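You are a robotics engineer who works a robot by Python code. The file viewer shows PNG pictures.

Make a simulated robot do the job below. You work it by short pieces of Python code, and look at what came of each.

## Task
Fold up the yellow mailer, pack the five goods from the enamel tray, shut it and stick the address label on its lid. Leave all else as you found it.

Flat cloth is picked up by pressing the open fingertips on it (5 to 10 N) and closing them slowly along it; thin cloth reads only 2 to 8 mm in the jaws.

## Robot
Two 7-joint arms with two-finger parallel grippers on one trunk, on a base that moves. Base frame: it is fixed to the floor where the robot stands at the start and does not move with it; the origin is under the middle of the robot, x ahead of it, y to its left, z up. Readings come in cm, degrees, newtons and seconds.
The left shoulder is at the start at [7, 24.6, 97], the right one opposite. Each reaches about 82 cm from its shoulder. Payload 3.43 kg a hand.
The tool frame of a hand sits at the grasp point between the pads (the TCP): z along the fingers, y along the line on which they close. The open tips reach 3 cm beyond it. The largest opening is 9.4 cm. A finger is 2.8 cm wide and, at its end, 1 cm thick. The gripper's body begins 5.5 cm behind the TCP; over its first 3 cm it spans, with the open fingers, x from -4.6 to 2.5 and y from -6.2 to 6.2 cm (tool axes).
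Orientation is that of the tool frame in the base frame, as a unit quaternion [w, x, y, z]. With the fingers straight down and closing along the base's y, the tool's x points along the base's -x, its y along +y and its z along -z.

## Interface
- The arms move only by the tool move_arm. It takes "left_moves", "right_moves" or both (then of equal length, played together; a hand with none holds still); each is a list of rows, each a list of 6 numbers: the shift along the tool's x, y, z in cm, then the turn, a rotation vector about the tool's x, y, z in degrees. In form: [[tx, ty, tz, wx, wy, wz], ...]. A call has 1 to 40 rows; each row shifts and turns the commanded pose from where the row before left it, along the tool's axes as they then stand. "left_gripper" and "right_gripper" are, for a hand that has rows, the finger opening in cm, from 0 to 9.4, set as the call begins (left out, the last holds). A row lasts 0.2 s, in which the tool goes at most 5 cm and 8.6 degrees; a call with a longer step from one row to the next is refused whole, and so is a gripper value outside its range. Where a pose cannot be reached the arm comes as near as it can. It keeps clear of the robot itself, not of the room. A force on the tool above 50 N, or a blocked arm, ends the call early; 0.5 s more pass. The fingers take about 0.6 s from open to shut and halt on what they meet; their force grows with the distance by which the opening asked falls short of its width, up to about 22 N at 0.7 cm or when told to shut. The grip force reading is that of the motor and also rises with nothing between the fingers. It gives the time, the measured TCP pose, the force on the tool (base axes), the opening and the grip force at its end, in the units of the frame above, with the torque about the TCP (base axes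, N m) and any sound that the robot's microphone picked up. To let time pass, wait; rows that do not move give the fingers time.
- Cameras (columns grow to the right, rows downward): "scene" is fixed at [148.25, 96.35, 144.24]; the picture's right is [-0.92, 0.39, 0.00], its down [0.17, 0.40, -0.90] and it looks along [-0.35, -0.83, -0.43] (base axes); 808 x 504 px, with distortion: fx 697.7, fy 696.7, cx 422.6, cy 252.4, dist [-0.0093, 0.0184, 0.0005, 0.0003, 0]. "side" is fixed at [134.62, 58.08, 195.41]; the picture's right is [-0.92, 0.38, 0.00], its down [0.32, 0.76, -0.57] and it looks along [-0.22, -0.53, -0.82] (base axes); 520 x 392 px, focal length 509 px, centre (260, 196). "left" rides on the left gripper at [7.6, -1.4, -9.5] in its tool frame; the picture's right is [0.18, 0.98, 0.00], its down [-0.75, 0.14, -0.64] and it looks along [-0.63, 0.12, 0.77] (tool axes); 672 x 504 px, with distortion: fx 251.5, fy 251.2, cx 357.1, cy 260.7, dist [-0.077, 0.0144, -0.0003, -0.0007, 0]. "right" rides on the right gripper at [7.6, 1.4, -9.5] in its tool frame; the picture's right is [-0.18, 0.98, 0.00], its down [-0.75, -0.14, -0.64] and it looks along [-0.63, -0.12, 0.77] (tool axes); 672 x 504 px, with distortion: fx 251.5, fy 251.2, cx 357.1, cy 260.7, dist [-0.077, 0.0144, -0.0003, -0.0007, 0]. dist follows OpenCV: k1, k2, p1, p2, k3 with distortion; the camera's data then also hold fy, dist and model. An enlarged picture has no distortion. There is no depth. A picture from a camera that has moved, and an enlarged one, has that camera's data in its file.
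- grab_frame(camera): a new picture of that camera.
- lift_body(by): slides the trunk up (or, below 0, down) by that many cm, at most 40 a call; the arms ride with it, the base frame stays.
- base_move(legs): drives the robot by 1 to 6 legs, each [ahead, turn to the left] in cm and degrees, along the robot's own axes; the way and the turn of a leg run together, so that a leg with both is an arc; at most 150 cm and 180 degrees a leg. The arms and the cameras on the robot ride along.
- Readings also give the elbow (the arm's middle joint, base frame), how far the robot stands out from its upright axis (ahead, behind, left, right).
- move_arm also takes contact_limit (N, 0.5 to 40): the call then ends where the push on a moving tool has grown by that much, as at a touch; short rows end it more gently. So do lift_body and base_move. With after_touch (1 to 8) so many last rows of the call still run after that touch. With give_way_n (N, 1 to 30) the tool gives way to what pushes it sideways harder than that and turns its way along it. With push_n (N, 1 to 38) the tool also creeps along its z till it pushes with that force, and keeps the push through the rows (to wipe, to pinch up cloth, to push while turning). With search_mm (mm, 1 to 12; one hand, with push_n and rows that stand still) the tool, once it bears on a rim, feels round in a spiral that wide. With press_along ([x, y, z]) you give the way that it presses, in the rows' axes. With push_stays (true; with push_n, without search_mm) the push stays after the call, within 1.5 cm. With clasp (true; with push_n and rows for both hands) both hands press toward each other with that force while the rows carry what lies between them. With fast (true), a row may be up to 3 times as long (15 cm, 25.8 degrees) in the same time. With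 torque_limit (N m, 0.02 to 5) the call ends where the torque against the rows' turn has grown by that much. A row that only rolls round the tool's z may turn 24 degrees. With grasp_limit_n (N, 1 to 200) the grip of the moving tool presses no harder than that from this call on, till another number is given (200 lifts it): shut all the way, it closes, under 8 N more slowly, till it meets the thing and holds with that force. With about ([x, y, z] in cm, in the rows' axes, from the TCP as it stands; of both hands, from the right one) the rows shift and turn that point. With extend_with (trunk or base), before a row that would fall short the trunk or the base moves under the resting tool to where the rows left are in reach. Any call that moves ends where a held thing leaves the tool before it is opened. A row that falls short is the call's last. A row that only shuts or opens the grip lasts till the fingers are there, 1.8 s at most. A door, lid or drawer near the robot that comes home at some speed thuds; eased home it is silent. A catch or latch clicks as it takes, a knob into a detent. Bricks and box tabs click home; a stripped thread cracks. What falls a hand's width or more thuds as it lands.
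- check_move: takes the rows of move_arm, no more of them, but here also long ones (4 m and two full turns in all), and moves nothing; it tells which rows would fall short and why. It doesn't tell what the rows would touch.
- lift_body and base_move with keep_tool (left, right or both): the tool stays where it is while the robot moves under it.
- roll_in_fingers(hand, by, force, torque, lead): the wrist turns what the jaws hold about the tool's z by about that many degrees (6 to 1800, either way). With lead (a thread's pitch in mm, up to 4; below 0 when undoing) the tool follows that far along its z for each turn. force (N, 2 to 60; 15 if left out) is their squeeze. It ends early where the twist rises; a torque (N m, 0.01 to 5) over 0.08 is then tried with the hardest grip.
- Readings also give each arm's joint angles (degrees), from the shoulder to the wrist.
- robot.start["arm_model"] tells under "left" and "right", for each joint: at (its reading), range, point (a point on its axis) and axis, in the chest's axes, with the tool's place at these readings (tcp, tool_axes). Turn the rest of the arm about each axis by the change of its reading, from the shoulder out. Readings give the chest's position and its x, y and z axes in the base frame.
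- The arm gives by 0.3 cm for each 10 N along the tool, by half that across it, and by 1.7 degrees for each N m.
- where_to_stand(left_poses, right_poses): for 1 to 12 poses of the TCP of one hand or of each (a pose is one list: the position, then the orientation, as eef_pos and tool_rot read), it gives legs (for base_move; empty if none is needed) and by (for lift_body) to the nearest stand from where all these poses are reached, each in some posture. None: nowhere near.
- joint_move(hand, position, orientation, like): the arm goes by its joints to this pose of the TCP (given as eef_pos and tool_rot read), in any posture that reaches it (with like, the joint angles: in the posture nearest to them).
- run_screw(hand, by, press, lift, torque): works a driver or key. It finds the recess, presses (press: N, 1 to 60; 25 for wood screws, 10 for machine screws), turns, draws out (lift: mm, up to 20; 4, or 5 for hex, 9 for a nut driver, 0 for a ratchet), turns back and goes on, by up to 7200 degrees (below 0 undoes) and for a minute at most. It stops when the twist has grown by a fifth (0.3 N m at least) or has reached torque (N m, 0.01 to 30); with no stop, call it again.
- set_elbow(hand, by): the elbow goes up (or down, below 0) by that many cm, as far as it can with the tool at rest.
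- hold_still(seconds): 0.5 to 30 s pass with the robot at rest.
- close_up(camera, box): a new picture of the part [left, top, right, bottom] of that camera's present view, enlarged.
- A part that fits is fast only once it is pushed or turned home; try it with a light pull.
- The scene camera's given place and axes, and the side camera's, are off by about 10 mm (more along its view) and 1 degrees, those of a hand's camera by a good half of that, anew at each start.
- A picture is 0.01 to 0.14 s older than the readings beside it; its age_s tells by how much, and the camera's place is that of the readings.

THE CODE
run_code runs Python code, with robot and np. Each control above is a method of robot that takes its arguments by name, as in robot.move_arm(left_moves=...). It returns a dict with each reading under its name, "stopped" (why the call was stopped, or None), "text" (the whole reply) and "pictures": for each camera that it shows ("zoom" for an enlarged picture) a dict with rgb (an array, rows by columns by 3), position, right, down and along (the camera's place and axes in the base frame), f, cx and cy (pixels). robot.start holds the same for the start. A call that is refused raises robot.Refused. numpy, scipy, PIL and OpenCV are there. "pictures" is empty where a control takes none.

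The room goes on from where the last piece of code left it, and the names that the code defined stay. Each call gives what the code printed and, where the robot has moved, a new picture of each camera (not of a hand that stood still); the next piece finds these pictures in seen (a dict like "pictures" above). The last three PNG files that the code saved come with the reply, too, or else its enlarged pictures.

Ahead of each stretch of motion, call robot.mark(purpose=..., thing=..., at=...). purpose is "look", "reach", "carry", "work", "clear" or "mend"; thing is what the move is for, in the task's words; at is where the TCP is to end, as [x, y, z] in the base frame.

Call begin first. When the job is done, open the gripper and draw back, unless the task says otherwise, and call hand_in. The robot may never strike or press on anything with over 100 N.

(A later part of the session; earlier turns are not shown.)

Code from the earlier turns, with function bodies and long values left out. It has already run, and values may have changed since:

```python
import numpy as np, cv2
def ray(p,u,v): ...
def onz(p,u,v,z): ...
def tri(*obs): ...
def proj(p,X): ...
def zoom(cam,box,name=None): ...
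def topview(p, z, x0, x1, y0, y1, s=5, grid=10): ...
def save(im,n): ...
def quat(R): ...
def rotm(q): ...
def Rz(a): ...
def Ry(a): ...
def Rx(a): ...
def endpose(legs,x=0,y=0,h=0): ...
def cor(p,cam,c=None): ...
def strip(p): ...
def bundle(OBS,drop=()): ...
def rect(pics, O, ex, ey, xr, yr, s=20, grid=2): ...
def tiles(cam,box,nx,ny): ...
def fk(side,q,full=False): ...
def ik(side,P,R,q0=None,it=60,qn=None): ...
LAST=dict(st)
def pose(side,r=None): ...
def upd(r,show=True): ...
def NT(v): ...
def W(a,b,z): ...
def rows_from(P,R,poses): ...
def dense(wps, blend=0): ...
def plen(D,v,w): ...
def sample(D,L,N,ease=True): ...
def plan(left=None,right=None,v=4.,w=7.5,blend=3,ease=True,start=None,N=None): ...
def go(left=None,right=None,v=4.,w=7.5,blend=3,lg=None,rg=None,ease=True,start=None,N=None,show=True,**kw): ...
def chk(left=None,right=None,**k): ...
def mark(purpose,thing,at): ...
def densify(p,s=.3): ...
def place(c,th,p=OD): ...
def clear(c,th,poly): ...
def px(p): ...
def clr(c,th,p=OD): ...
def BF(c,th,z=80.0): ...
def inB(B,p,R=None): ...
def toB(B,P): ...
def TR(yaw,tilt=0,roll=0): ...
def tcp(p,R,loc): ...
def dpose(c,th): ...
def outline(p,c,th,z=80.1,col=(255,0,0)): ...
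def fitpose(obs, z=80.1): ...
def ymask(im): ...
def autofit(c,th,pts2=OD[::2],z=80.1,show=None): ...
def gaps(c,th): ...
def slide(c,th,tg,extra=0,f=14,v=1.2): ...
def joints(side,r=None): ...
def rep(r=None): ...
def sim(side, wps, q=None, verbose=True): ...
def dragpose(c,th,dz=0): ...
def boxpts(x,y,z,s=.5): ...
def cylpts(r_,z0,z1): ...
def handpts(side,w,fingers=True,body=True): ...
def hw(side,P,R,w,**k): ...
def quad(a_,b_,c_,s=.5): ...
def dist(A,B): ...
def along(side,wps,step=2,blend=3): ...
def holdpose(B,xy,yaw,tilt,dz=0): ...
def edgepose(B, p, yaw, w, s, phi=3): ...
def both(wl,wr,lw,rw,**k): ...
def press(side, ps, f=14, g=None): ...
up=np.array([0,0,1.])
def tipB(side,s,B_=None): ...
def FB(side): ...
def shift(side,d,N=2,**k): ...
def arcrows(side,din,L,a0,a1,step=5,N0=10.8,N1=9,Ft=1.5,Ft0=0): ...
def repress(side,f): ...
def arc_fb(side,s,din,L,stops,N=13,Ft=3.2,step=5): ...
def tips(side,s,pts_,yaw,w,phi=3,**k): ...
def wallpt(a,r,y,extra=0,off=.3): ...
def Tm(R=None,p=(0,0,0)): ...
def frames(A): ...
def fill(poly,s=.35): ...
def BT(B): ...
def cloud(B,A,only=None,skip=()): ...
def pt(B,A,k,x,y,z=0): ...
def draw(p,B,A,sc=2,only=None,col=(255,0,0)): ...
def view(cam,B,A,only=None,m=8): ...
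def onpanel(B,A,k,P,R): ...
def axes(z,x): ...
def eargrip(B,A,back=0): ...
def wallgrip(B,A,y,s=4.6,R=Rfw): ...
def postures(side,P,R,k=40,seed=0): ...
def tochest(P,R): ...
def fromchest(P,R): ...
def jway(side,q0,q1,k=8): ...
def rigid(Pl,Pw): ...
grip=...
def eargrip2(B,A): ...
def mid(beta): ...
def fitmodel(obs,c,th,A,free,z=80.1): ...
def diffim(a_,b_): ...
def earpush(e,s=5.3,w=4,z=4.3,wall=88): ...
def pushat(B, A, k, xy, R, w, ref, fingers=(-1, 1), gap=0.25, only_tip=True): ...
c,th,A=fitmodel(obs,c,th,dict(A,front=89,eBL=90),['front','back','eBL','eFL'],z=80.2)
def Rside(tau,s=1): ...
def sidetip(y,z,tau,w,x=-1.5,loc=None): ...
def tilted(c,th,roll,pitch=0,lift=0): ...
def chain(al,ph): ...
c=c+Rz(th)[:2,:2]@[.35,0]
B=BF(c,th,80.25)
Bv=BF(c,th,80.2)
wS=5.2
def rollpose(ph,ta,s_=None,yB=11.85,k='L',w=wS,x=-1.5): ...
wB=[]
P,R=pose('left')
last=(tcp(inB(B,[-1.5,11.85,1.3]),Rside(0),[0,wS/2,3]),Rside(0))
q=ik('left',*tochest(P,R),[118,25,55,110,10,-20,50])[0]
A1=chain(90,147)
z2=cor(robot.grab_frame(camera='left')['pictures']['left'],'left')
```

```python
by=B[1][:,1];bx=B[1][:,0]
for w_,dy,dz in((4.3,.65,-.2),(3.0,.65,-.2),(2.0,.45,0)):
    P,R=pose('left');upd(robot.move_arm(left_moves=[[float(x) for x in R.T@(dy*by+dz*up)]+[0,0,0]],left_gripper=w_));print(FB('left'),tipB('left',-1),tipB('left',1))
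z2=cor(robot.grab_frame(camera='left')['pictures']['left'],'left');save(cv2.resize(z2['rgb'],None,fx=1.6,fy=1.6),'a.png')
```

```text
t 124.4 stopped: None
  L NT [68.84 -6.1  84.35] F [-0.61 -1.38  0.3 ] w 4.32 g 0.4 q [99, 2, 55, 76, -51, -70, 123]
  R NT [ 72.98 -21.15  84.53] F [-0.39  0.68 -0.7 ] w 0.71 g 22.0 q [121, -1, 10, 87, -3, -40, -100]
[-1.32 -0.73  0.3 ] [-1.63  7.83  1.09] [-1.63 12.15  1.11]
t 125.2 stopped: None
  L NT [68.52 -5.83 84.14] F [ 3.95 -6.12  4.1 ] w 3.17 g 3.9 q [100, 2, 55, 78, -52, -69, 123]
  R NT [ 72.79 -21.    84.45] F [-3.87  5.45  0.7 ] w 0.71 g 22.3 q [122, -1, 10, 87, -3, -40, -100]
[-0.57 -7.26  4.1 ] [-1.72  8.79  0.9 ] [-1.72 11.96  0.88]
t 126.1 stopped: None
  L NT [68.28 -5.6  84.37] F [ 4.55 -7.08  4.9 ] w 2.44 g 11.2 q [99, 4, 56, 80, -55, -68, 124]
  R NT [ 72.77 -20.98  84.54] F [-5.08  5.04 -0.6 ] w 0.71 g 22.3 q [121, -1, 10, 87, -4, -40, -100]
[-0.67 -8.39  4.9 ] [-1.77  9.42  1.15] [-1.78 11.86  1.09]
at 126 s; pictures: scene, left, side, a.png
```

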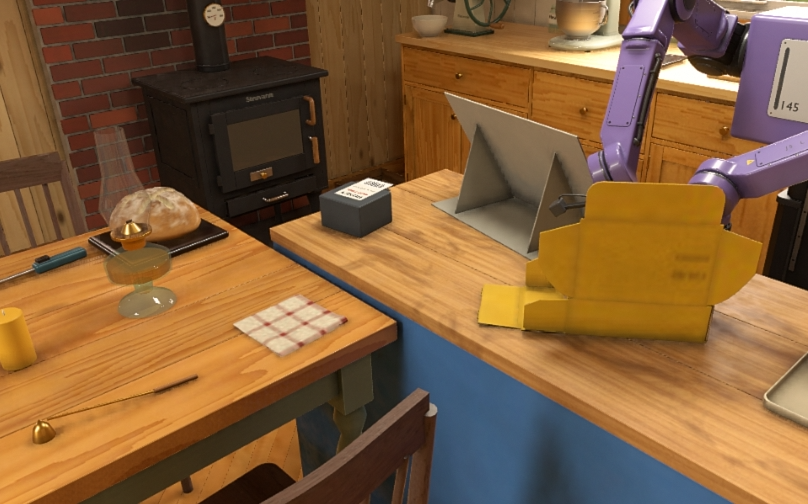

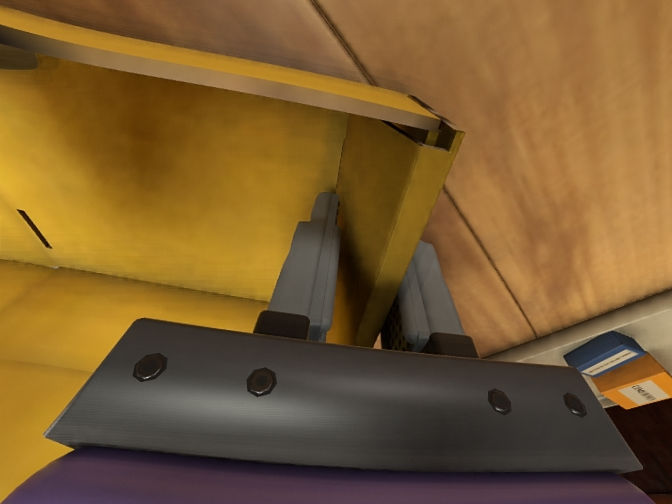

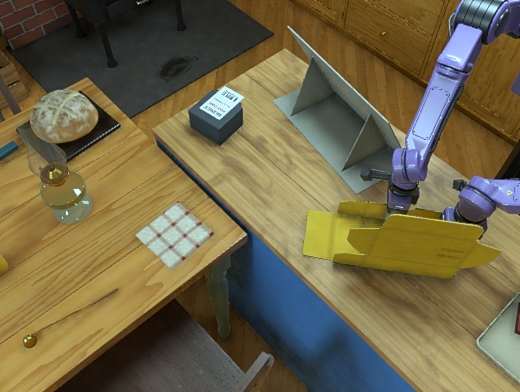

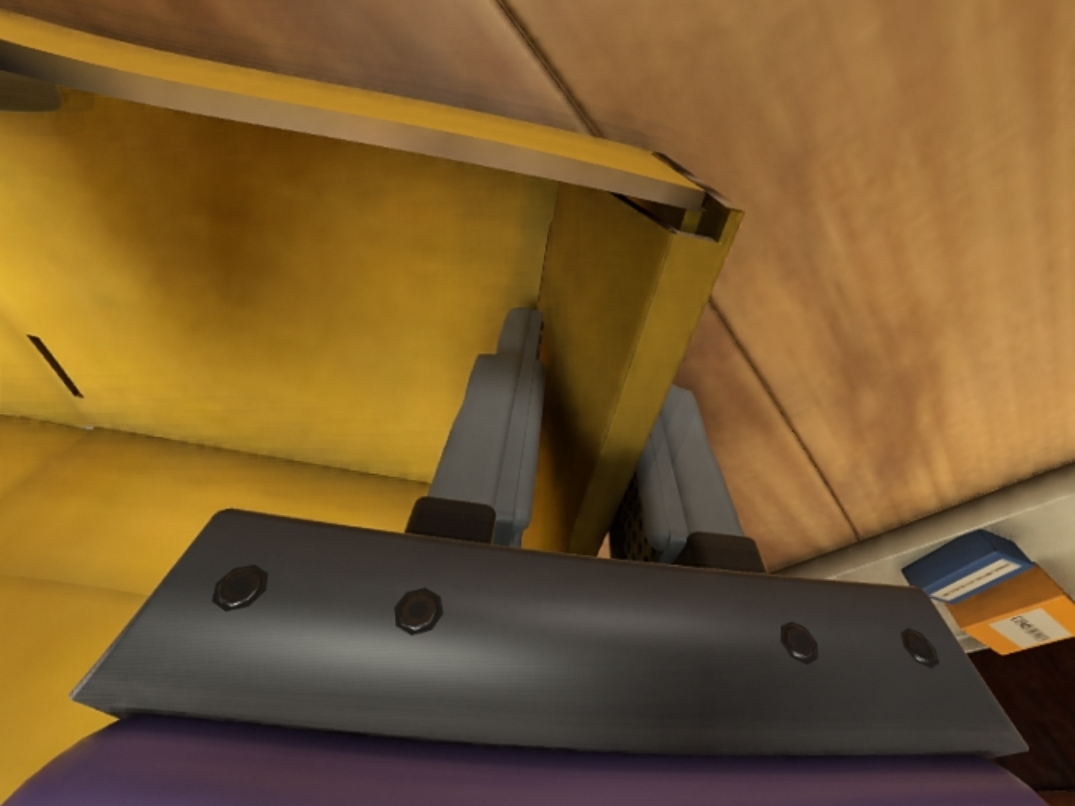

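```python
r=grip('left',0,2);print(FB('left'),tipB('left',-1),tipB('left',1))
z2=cor(robot.grab_frame(camera='left')['pictures']['left'],'left');save(cv2.resize(z2['rgb'],None,fx=1.6,fy=1.6),'a.png')
```

```text
t 127.0 stopped: None
  L NT [68.32 -5.42 84.35] F [ 0.96 -2.91  7.4 ] w 1.94 g 19.4 q [99, 4, 56, 80, -54, -68, 124]
  R NT [ 72.8  -21.02  84.54] F [-3.29  4.71 -2.1 ] w 0.71 g 21.9 q [121, -1, 10, 87, -4, -40, -100]
  ! left_mean force: [4.57, -3.98, 5.96]
  ! right_mean force: [-5.51, 3.85, -1.78]
[-0.99 -2.9   7.4 ] [-1.64  9.8   1.12] [-1.66 11.74  1.08]
at 127 s; pictures: scene, left, side, a.png
```

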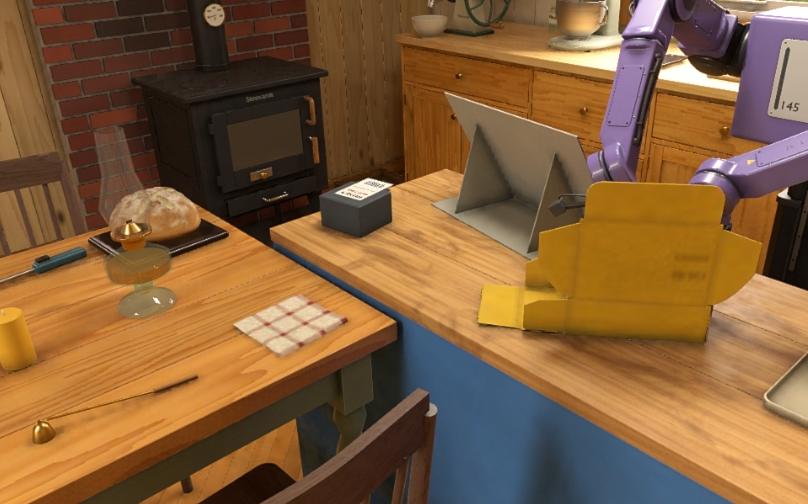

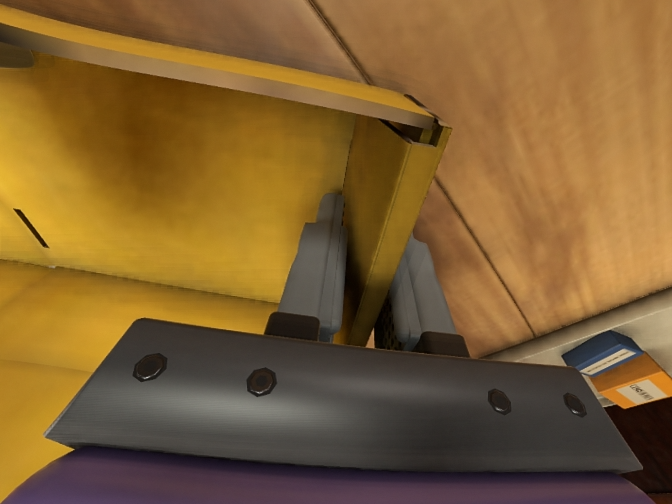

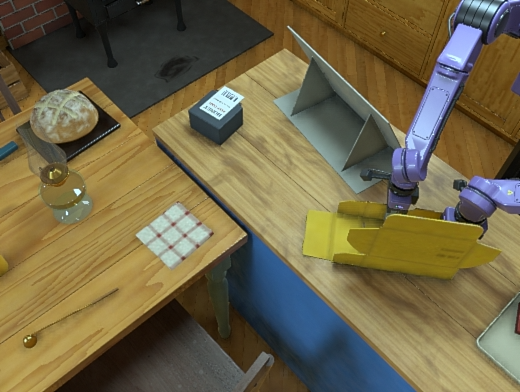

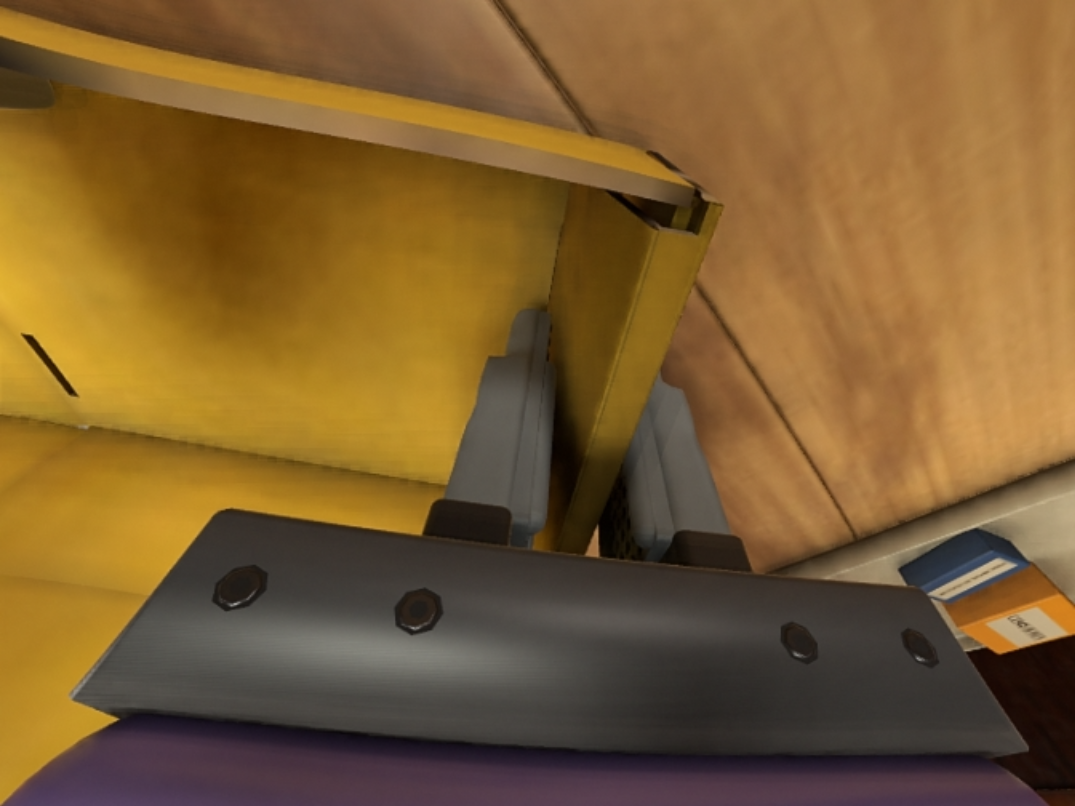

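```python
r=upd(robot.hold_still(seconds=.6));print(r['left_wrist_torque'])
z1=cor(zoom('left',[290,85,470,220]),'left');save(cv2.resize(z1['rgb'],None,fx=1.6,fy=1.6),'a.png')
for p in([-5.45,10.5,0],[-2.4,10.5,0],[-5.45,10.95,0],[-7.4,11.3,0],[-7.2,10.65,7.3],[-7.55,11.55,7.05]):print(p,proj(z1,inB(Bv,p))*1.6)
z2=zoom('scene',[680,285,730,350],'b.png')
```

```text
t 127.6 stopped: None
  L NT [68.31 -5.42 84.35] F [ 1.52 -3.43  8.9 ] w 1.93 g 18.8 q [99, 4, 56, 80, -54, -68, 124]
  R NT [ 72.81 -21.03  84.54] F [-1.03  5.06 -3.3 ] w 0.71 g 21.5 q [121, -1, 10, 87, -4, -40, -100]
  ! left_mean force: [2.56, -1.92, 7.34]
  ! right_mean force: [-3.99, 3.25, -2.5]
[-0.44, -0.62, 0.14]
[-5.45, 10.5, 0] [[460.93 383.  ]]
[-2.4, 10.5, 0] [[387.62 709.03]]
[-5.45, 10.95, 0] [[512.82 395.21]]
[-7.4, 11.3, 0] [[623.52 139.51]]
[-7.2, 10.65, 7.3] [[625.41 442.68]]
[-7.55, 11.55, 7.05] [[882.56 380.04]]
at 128 s; pictures: scene, side, a.png, b.png
```

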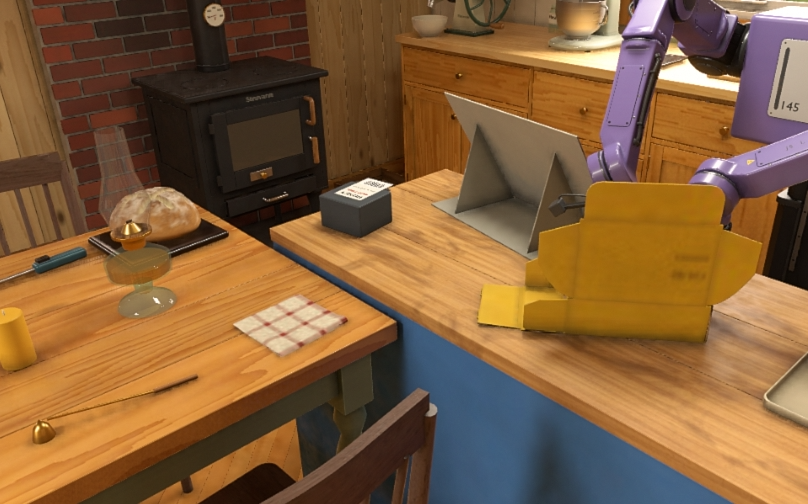

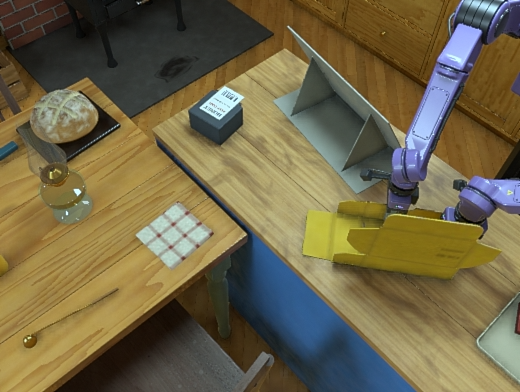

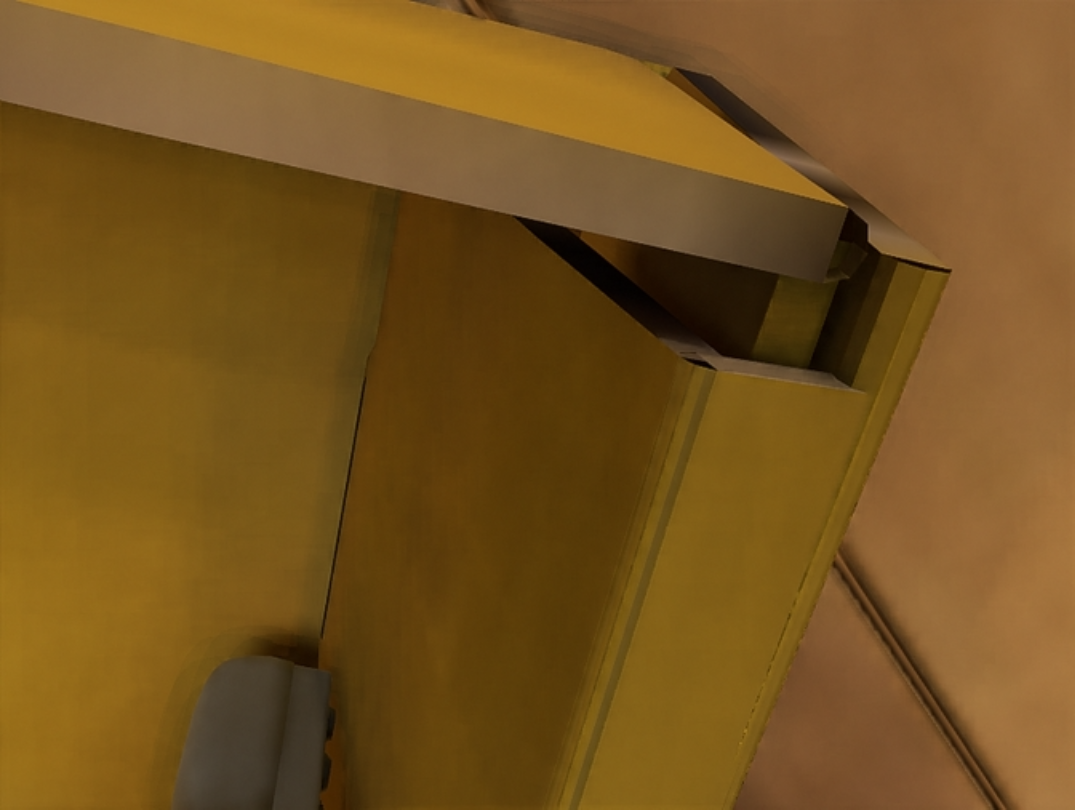

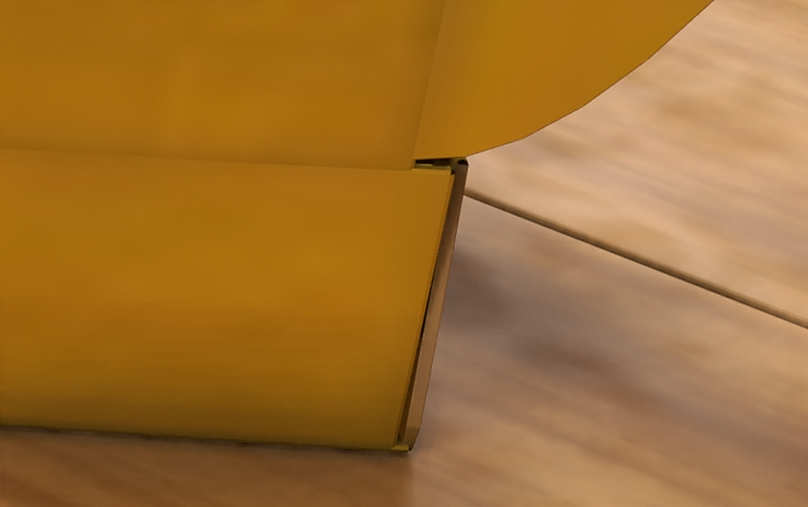

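```python
print(tipB('left',-1))
Rq=Rside(-14);wq=4.6
Lq=(tcp(inB(B,[-.8,9.55,.6]),Rq,[0,-wq/2,3]),Rq)
P,R=pose('right');wr=[(P+5*up,R),(W(64,-17,95),R),(W(56,-16,95),R)]
a_,ps=both([Lq],wr,wq,3.5,blend=2)
N_=len(a_['right_moves']);a_['left_moves']=[[0]*6]*(N_-4)+plan(left=[Lq],N=4)['left_moves'];a_['right_moves']=[[0]*6]+a_['right_moves'];a_['left_moves']=[[0]*6]+a_['left_moves']
sim('left',[Lq]);mark('work','yellow mailer: left side tabs',Lq[0])
upd(robot.move_arm(**a_,left_gripper=wq,right_gripper=3.5));print(tipB('left',-1),tipB('left',1))
z1=cor(zoom('left',[270,85,470,235]),'left');save(z1['rgb'],'a.png')
```

```text
[-1.65  9.82  1.12]
rows 7 hand-hand 0.1 stand 3.8
  sim l [95, -6, 54, 61, -38, -90, 123] err 0.0 elbow [ 54.  16. 118.] wrist [ 72.  -8. 103.]
t 131.1 stopped: None
  L NT [68.71 -4.51 84.09] F [-0.34  0.23  3.3 ] w 4.63 g 0.9 q [95, -6, 53, 61, -37, -90, 123]
  R NT [ 55.96 -16.15  95.17] F [0.13 1.23 0.5 ] w 3.51 g 0.0 q [157, -4, 21, 129, 0, -32, -91]
[-0.76  9.87  0.34] [-0.74 14.34  1.55]
at 131 s; pictures: scene, right, left, side, a.png
```

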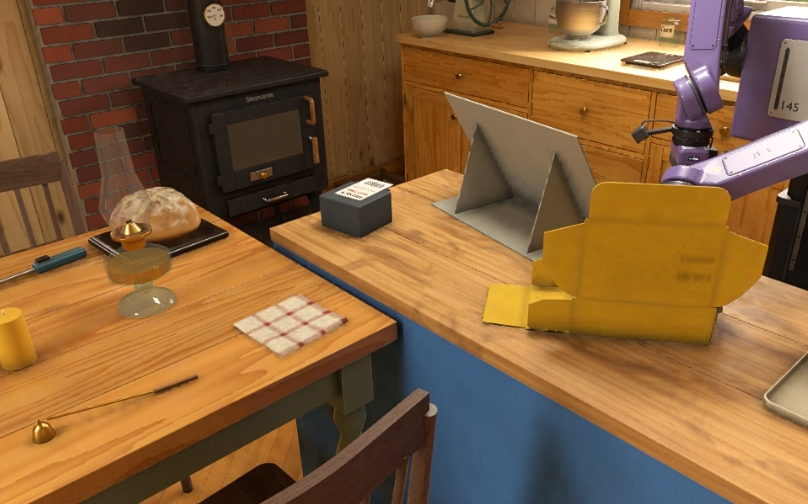

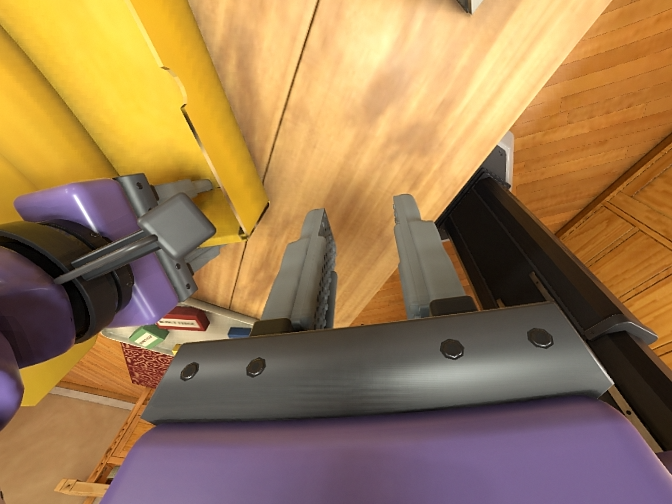

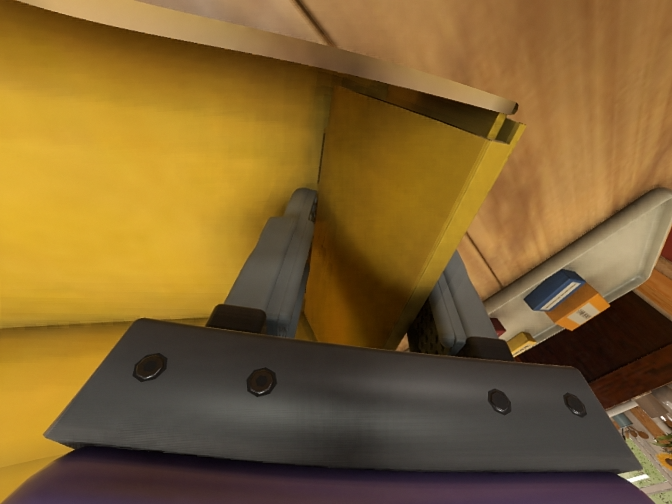

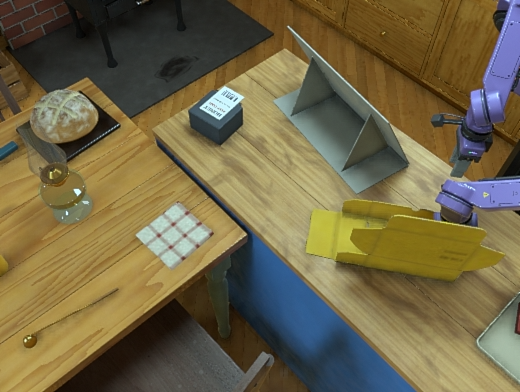

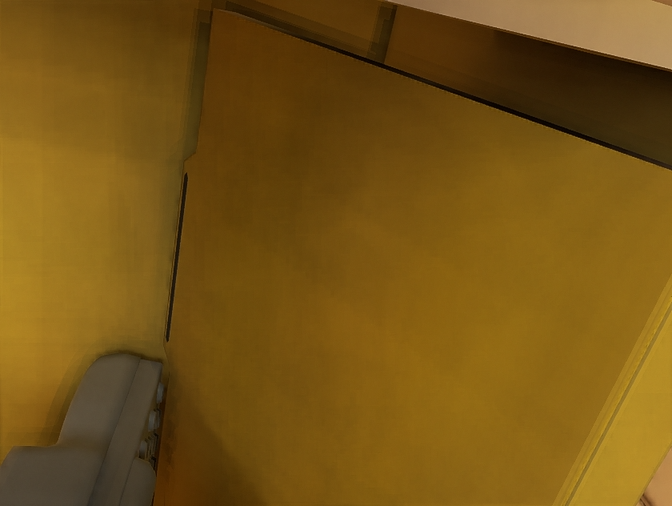

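```python
P,R=pose('left');r=upd(robot.move_arm(left_moves=[[float(x) for x in R.T@(.3*up)]+[0,0,0],[0]*6,[0]*6,[0]*6],left_gripper=0));print(tipB('left',-1),tipB('left',1))
z1=cor(zoom('left',[270,85,470,235]),'left');save(z1['rgb'],'a.png')
```

```text
t 132.5 stopped: None
  L NT [68.85 -4.57 84.42] F [0.33 1.48 4.1 ] w 2.37 g 21.0 q [96, -5, 53, 63, -38, -88, 122]
  R NT [ 55.96 -16.18  95.17] F [-0.66  0.24  0.5 ] w 3.51 g 0.1 q [157, -4, 21, 129, 0, -32, -91]
  ! left_mean force: [-0.72, 0.14, 3.16]
  ! right_mean force: [-0.04, -0.16, -0.03]
[-0.67 10.76  0.97] [-0.66 13.06  1.54]
at 133 s; pictures: scene, left, side, a.png
```

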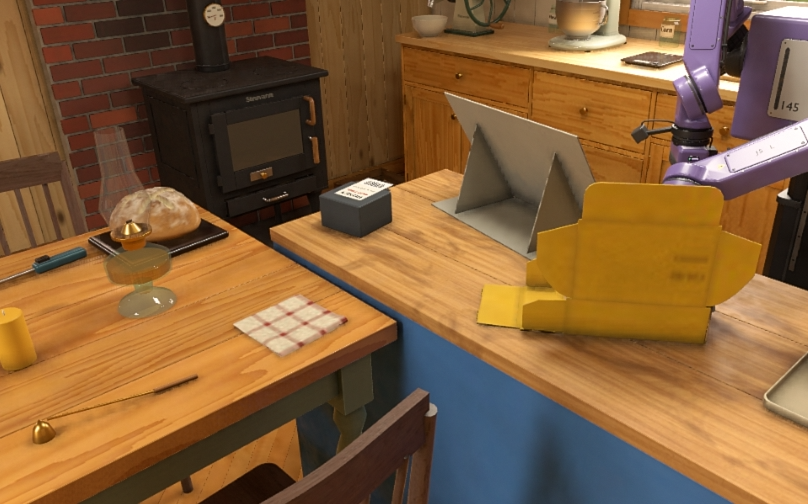

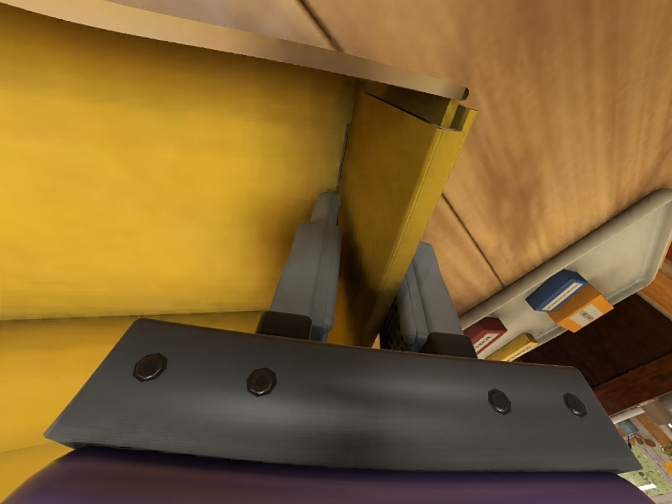

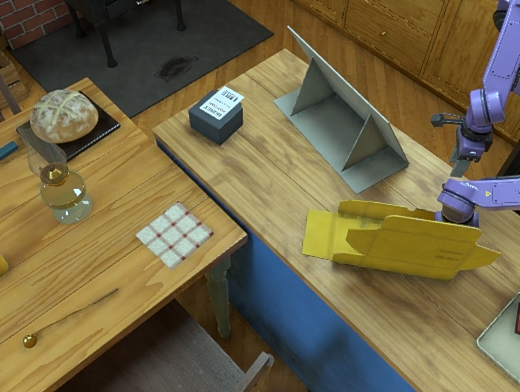

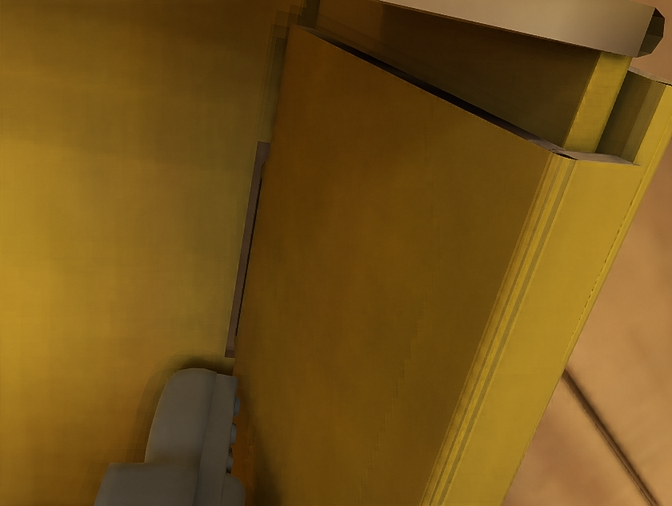

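```python
z1=cor(zoom('left',[310,100,420,200]),'left')
r=grip('left',4.2,2);print(r['text'][-400:])
z2=cor(zoom('left',[310,100,420,200]),'left');save(np.hstack([z1['rgb'],z2['rgb']]),'a.png')
```

```text
t 134.1 stopped: None
  L NT [68.8  -4.7  84.36] F [-0.43  0.58  0.6 ] w 4.21 g 0.2 q [96, -6, 53, 63, -37, -89, 122]
  R NT [ 56.04 -16.23  95.12] F [ 0.2   0.25 -0.4 ] w 3.51 g 0.1 q [157, -4, 21, 129, 0, -32, -91]
  ! left_mean force: [-0.3, 0.06, 0.86]
  ! right_mean force: [-0.19, 0.14, 0.04]
57.0, -4.4, 20.7, 128.9, -0.5, -31.7, -91.0]
right_elbow: [45.49, -9.98, 142.26]
left joints allow a turn about the tool's z of: [320.0, -60.0]
trunk travel left (down, up): [-74.8, 9.2]
robot x, y, heading: [19.01, 3.12, 19.7]
stands out: [58.6, 27.2, 30.9, 30.9]
chest position: [18.54, 3.19, 116.8]
chest axes: [[0.9404, 0.34, -0.0003], [-0.34, 0.9404, 0.0001], [0.0004, 0.0, 1.0]]
stops so far: 1
at 134 s; pictures: scene, left, side, a.png
```

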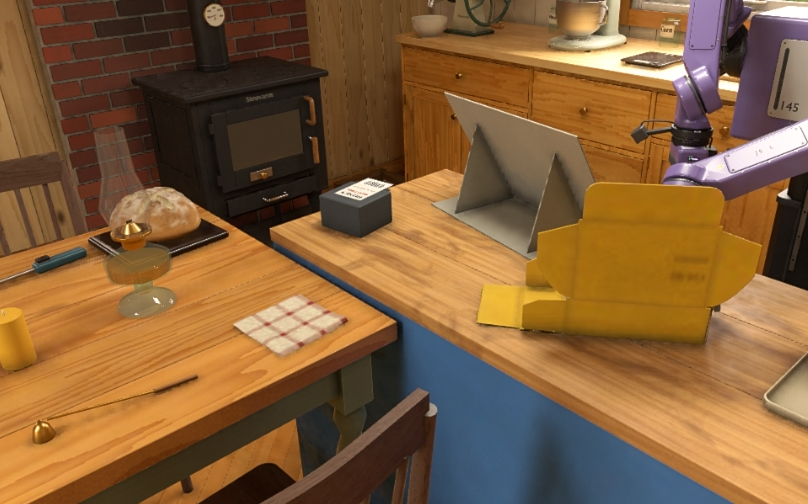

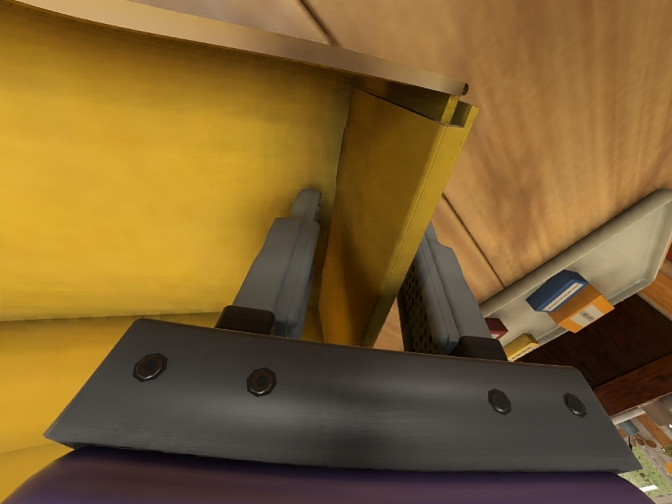

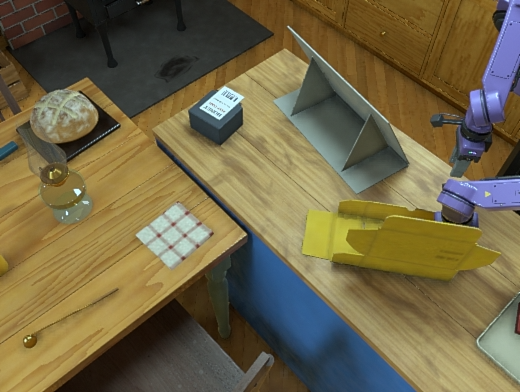

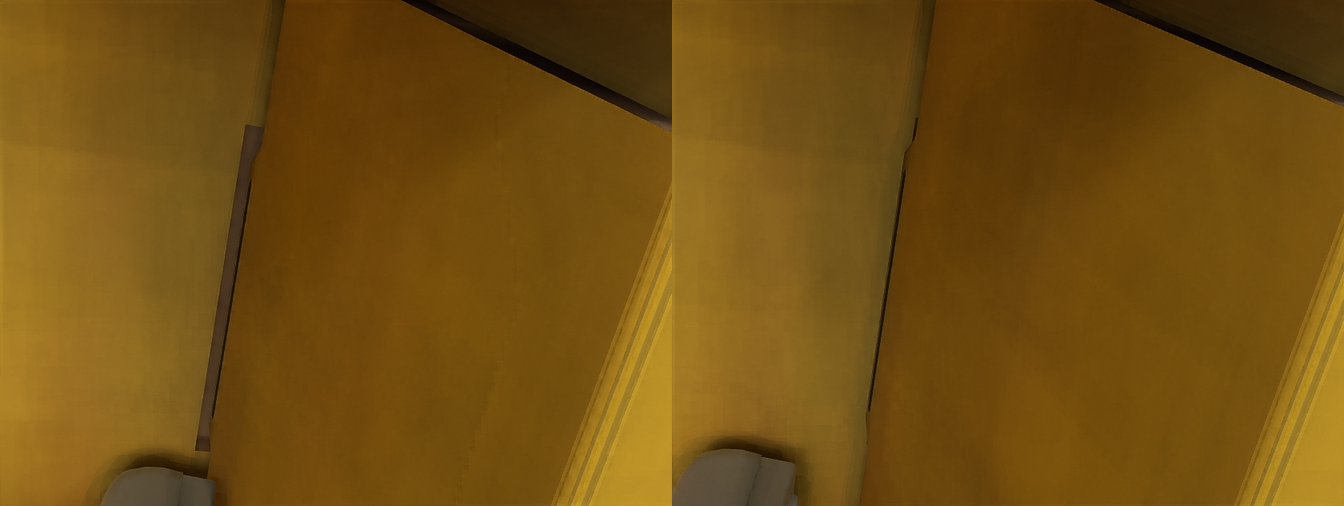

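```python
P,R=pose('left');r=upd(robot.move_arm(left_moves=[[float(x) for x in R.T@(.5*up)]+[0,0,0],[0]*6,[0]*6],left_gripper=0));print(tipB('left',-1))
z1=cor(zoom('left',[310,100,420,200]),'left')
r=shift('left',-1.3*up,5);print(tipB('left',-1))
z2=cor(zoom('left',[310,100,420,200]),'left');save(np.hstack([z1['rgb'],z2['rgb']]),'a.png')
```

```text
t 134.8 stopped: None
  L NT [68.73 -4.91 84.96] F [-0.09  0.03  3.5 ] w 2.24 g 22.2 q [97, -6, 53, 63, -37, -89, 123]
  R NT [ 56.05 -16.25  95.25] F [-0.25  0.2   0.7 ] w 3.51 g 0.1 q [157, -4, 21, 129, 0, -32, -91]
  ! left_mean force: [-0.2, 0.26, 4.45]
  ! right_mean force: [-0.07, 0.27, 0.08]
[-0.97 10.61  1.53]
t 136.1 stopped: None
  L NT [68.82 -4.83 84.54] F [-1.71  2.32 17.8 ] w 2.3 g 22.1 q [96, -6, 53, 63, -38, -88, 122]
  R NT [ 55.91 -16.19  95.32] F [ 0.04  0.41 -0.2 ] w 3.51 g 0.0 q [157, -4, 21, 129, 0, -32, -91]
[-0.86 10.56  1.11]
at 136 s; pictures: scene, left, side, a.png
```

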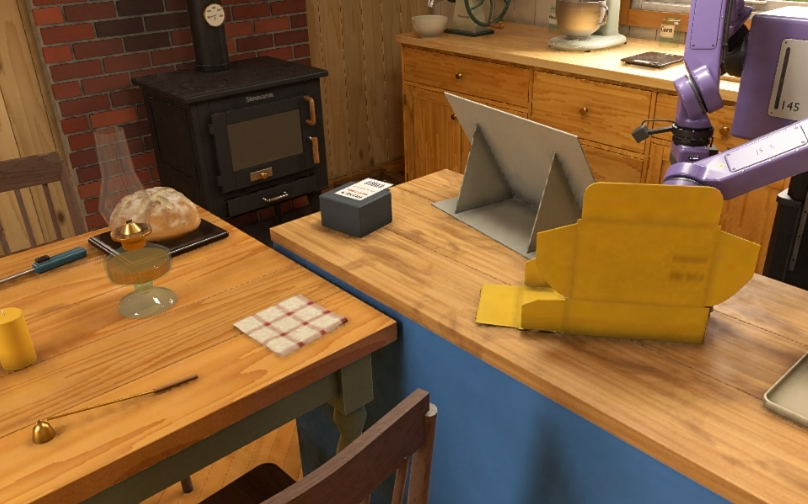

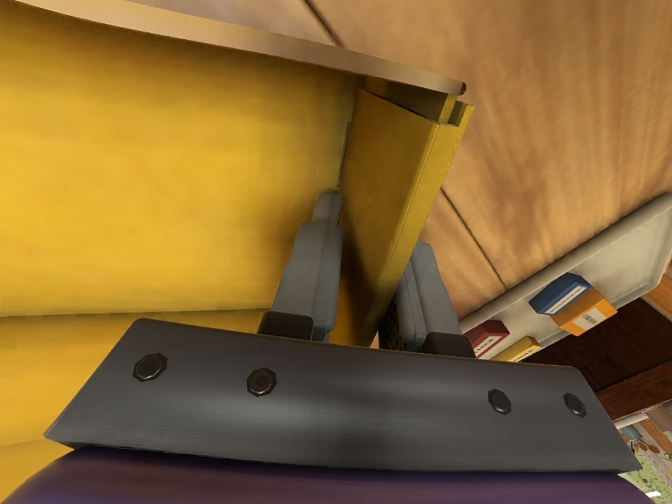

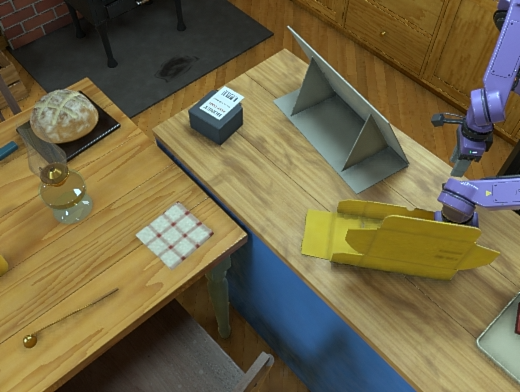

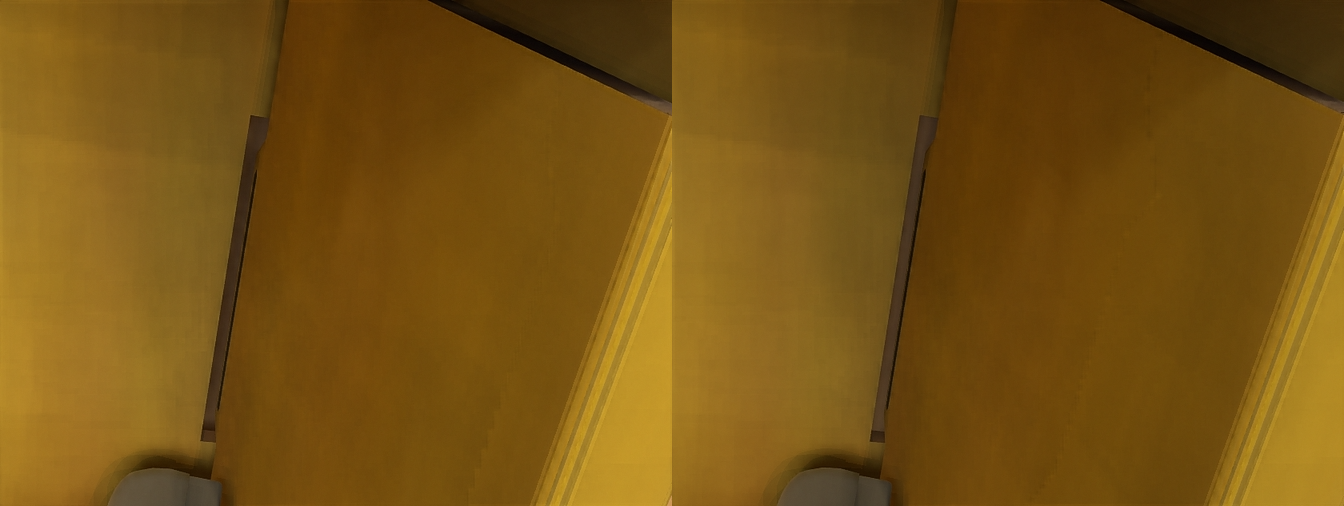

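```python
r=shift('left',-.9*up,4);print(tipB('left',-1),r['left_wrist_torque'])
z3=cor(zoom('left',[310,100,420,200]),'left');z4=cor(zoom('left',[400,60,510,160]),'left');save(np.hstack([z3['rgb'],z4['rgb']]),'a.png')
z5=zoom('right',[130,130,290,270]);z6=zoom('scene',[680,290,730,350]);save(np.hstack([z5['rgb'],z6['rgb'][:506]]),'b.png')
```

```text
t 137.2 stopped: None
  L NT [68.84 -4.81 84.29] F [-0.38  3.33 35.8 ] w 2.29 g 21.9 q [96, -6, 52, 62, -38, -87, 121]
  R NT [ 55.56 -16.1   95.27] F [ 0.77  0.36 -0.4 ] w 3.51 g 0.0 q [157, -4, 21, 129, 0, -32, -91]
  ! heard: click, click
[-0.83 10.55  0.86] [-0.83, -0.88, 0.0]
at 137 s; pictures: scene, side, a.png, b.png
```

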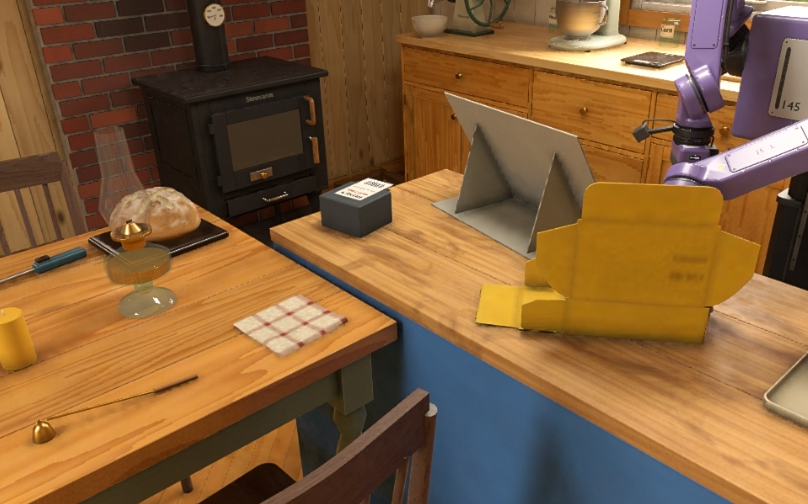

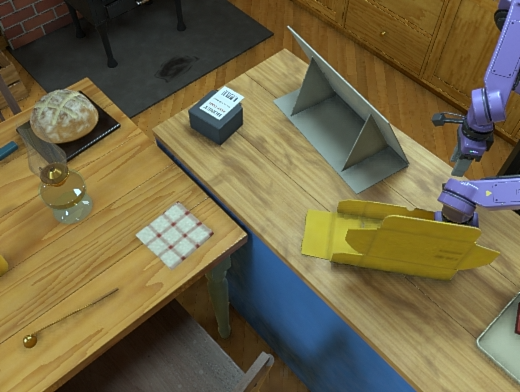

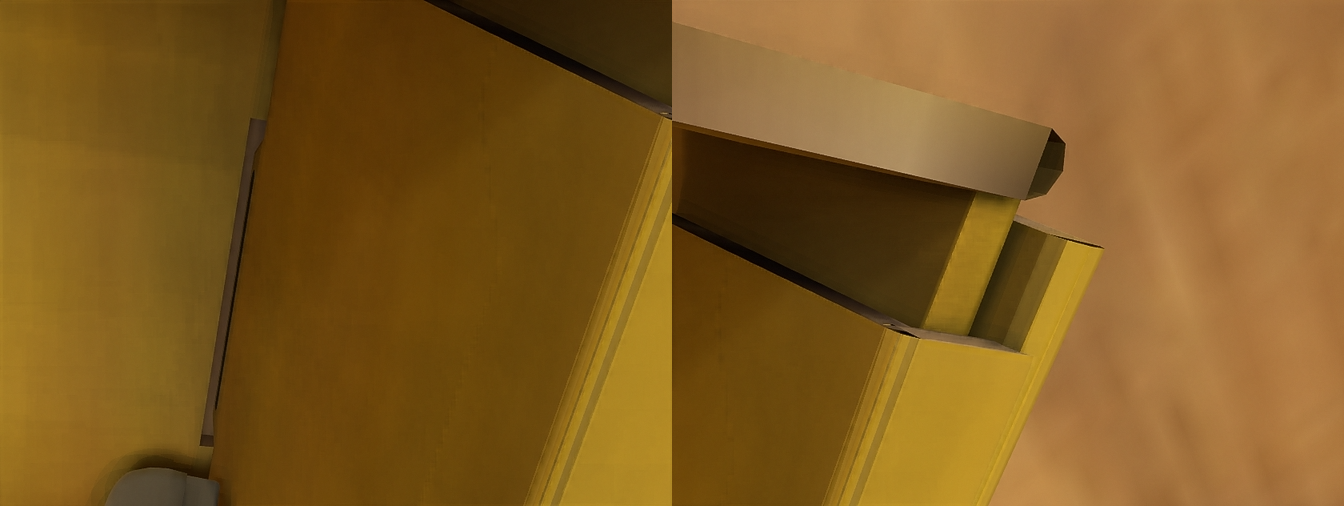

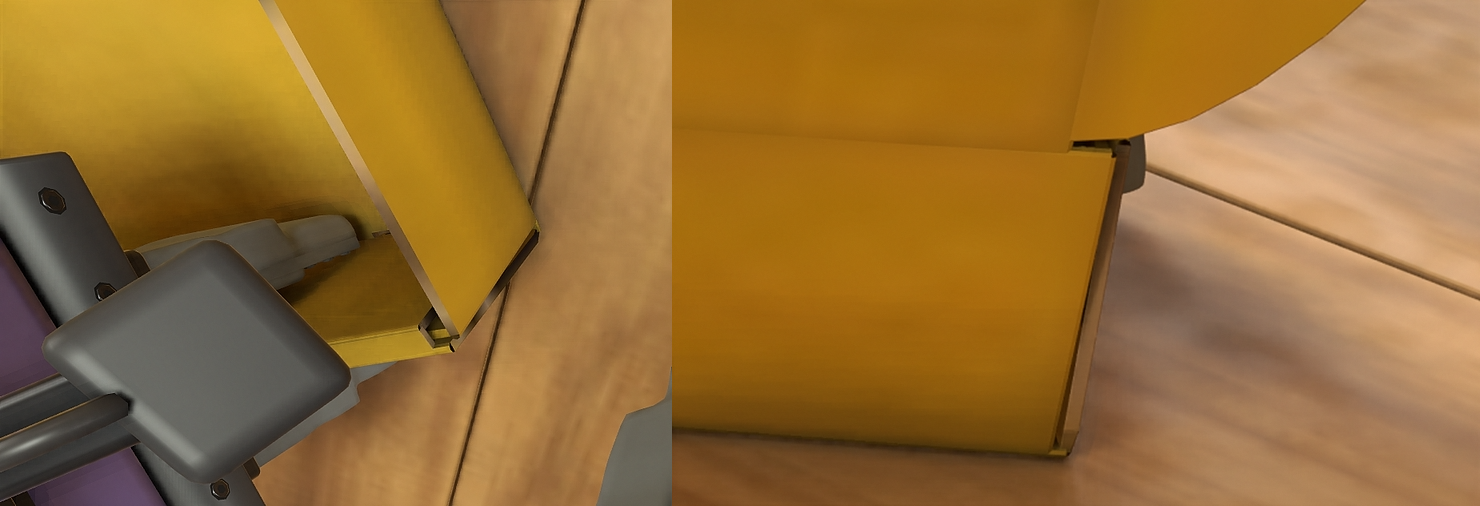

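```python
P,R=pose('left');mark('clear','yellow mailer: left side',P+.7*up)
upd(robot.move_arm(left_moves=[[float(x) for x in R.T@(.6*up)]+[0,0,0]]*3),False)
r=grip('left',4.2,1)
z2=cor(zoom('left',[310,100,420,200]),'left');A.update(sL=90,s1L=90,s2L=90,eFL=90,eBL=90,front=84,back=84)
z1=view('side',Bv,A);save(z2['rgb'],'a.png');save(draw(z1,Bv,A),'b.png')
z3=cor(robot.grab_frame(camera='right')['pictures']['right'],'right');save(draw(z3,Bv,A,1.6),'c.png')
```

```text
t 139.6 stopped: None
  L NT [68.94 -4.7  84.54] F [ 0.32  0.31 -0.6 ] w 4.23 g 0.0 q [97, -6, 52, 63, -37, -88, 122]
  R NT [ 56.02 -16.2   95.22] F [-0.44  0.26 -0.1 ] w 3.51 g 0.0 q [157, -4, 21, 129, 0, -32, -91]
  ! left_mean force: [-0.66, 0.21, 1.11]
  ! right_mean force: [-0.05, -0.05, 0.04]
at 140 s; pictures: scene, right, left, side, a.png, b.png, c.png
```

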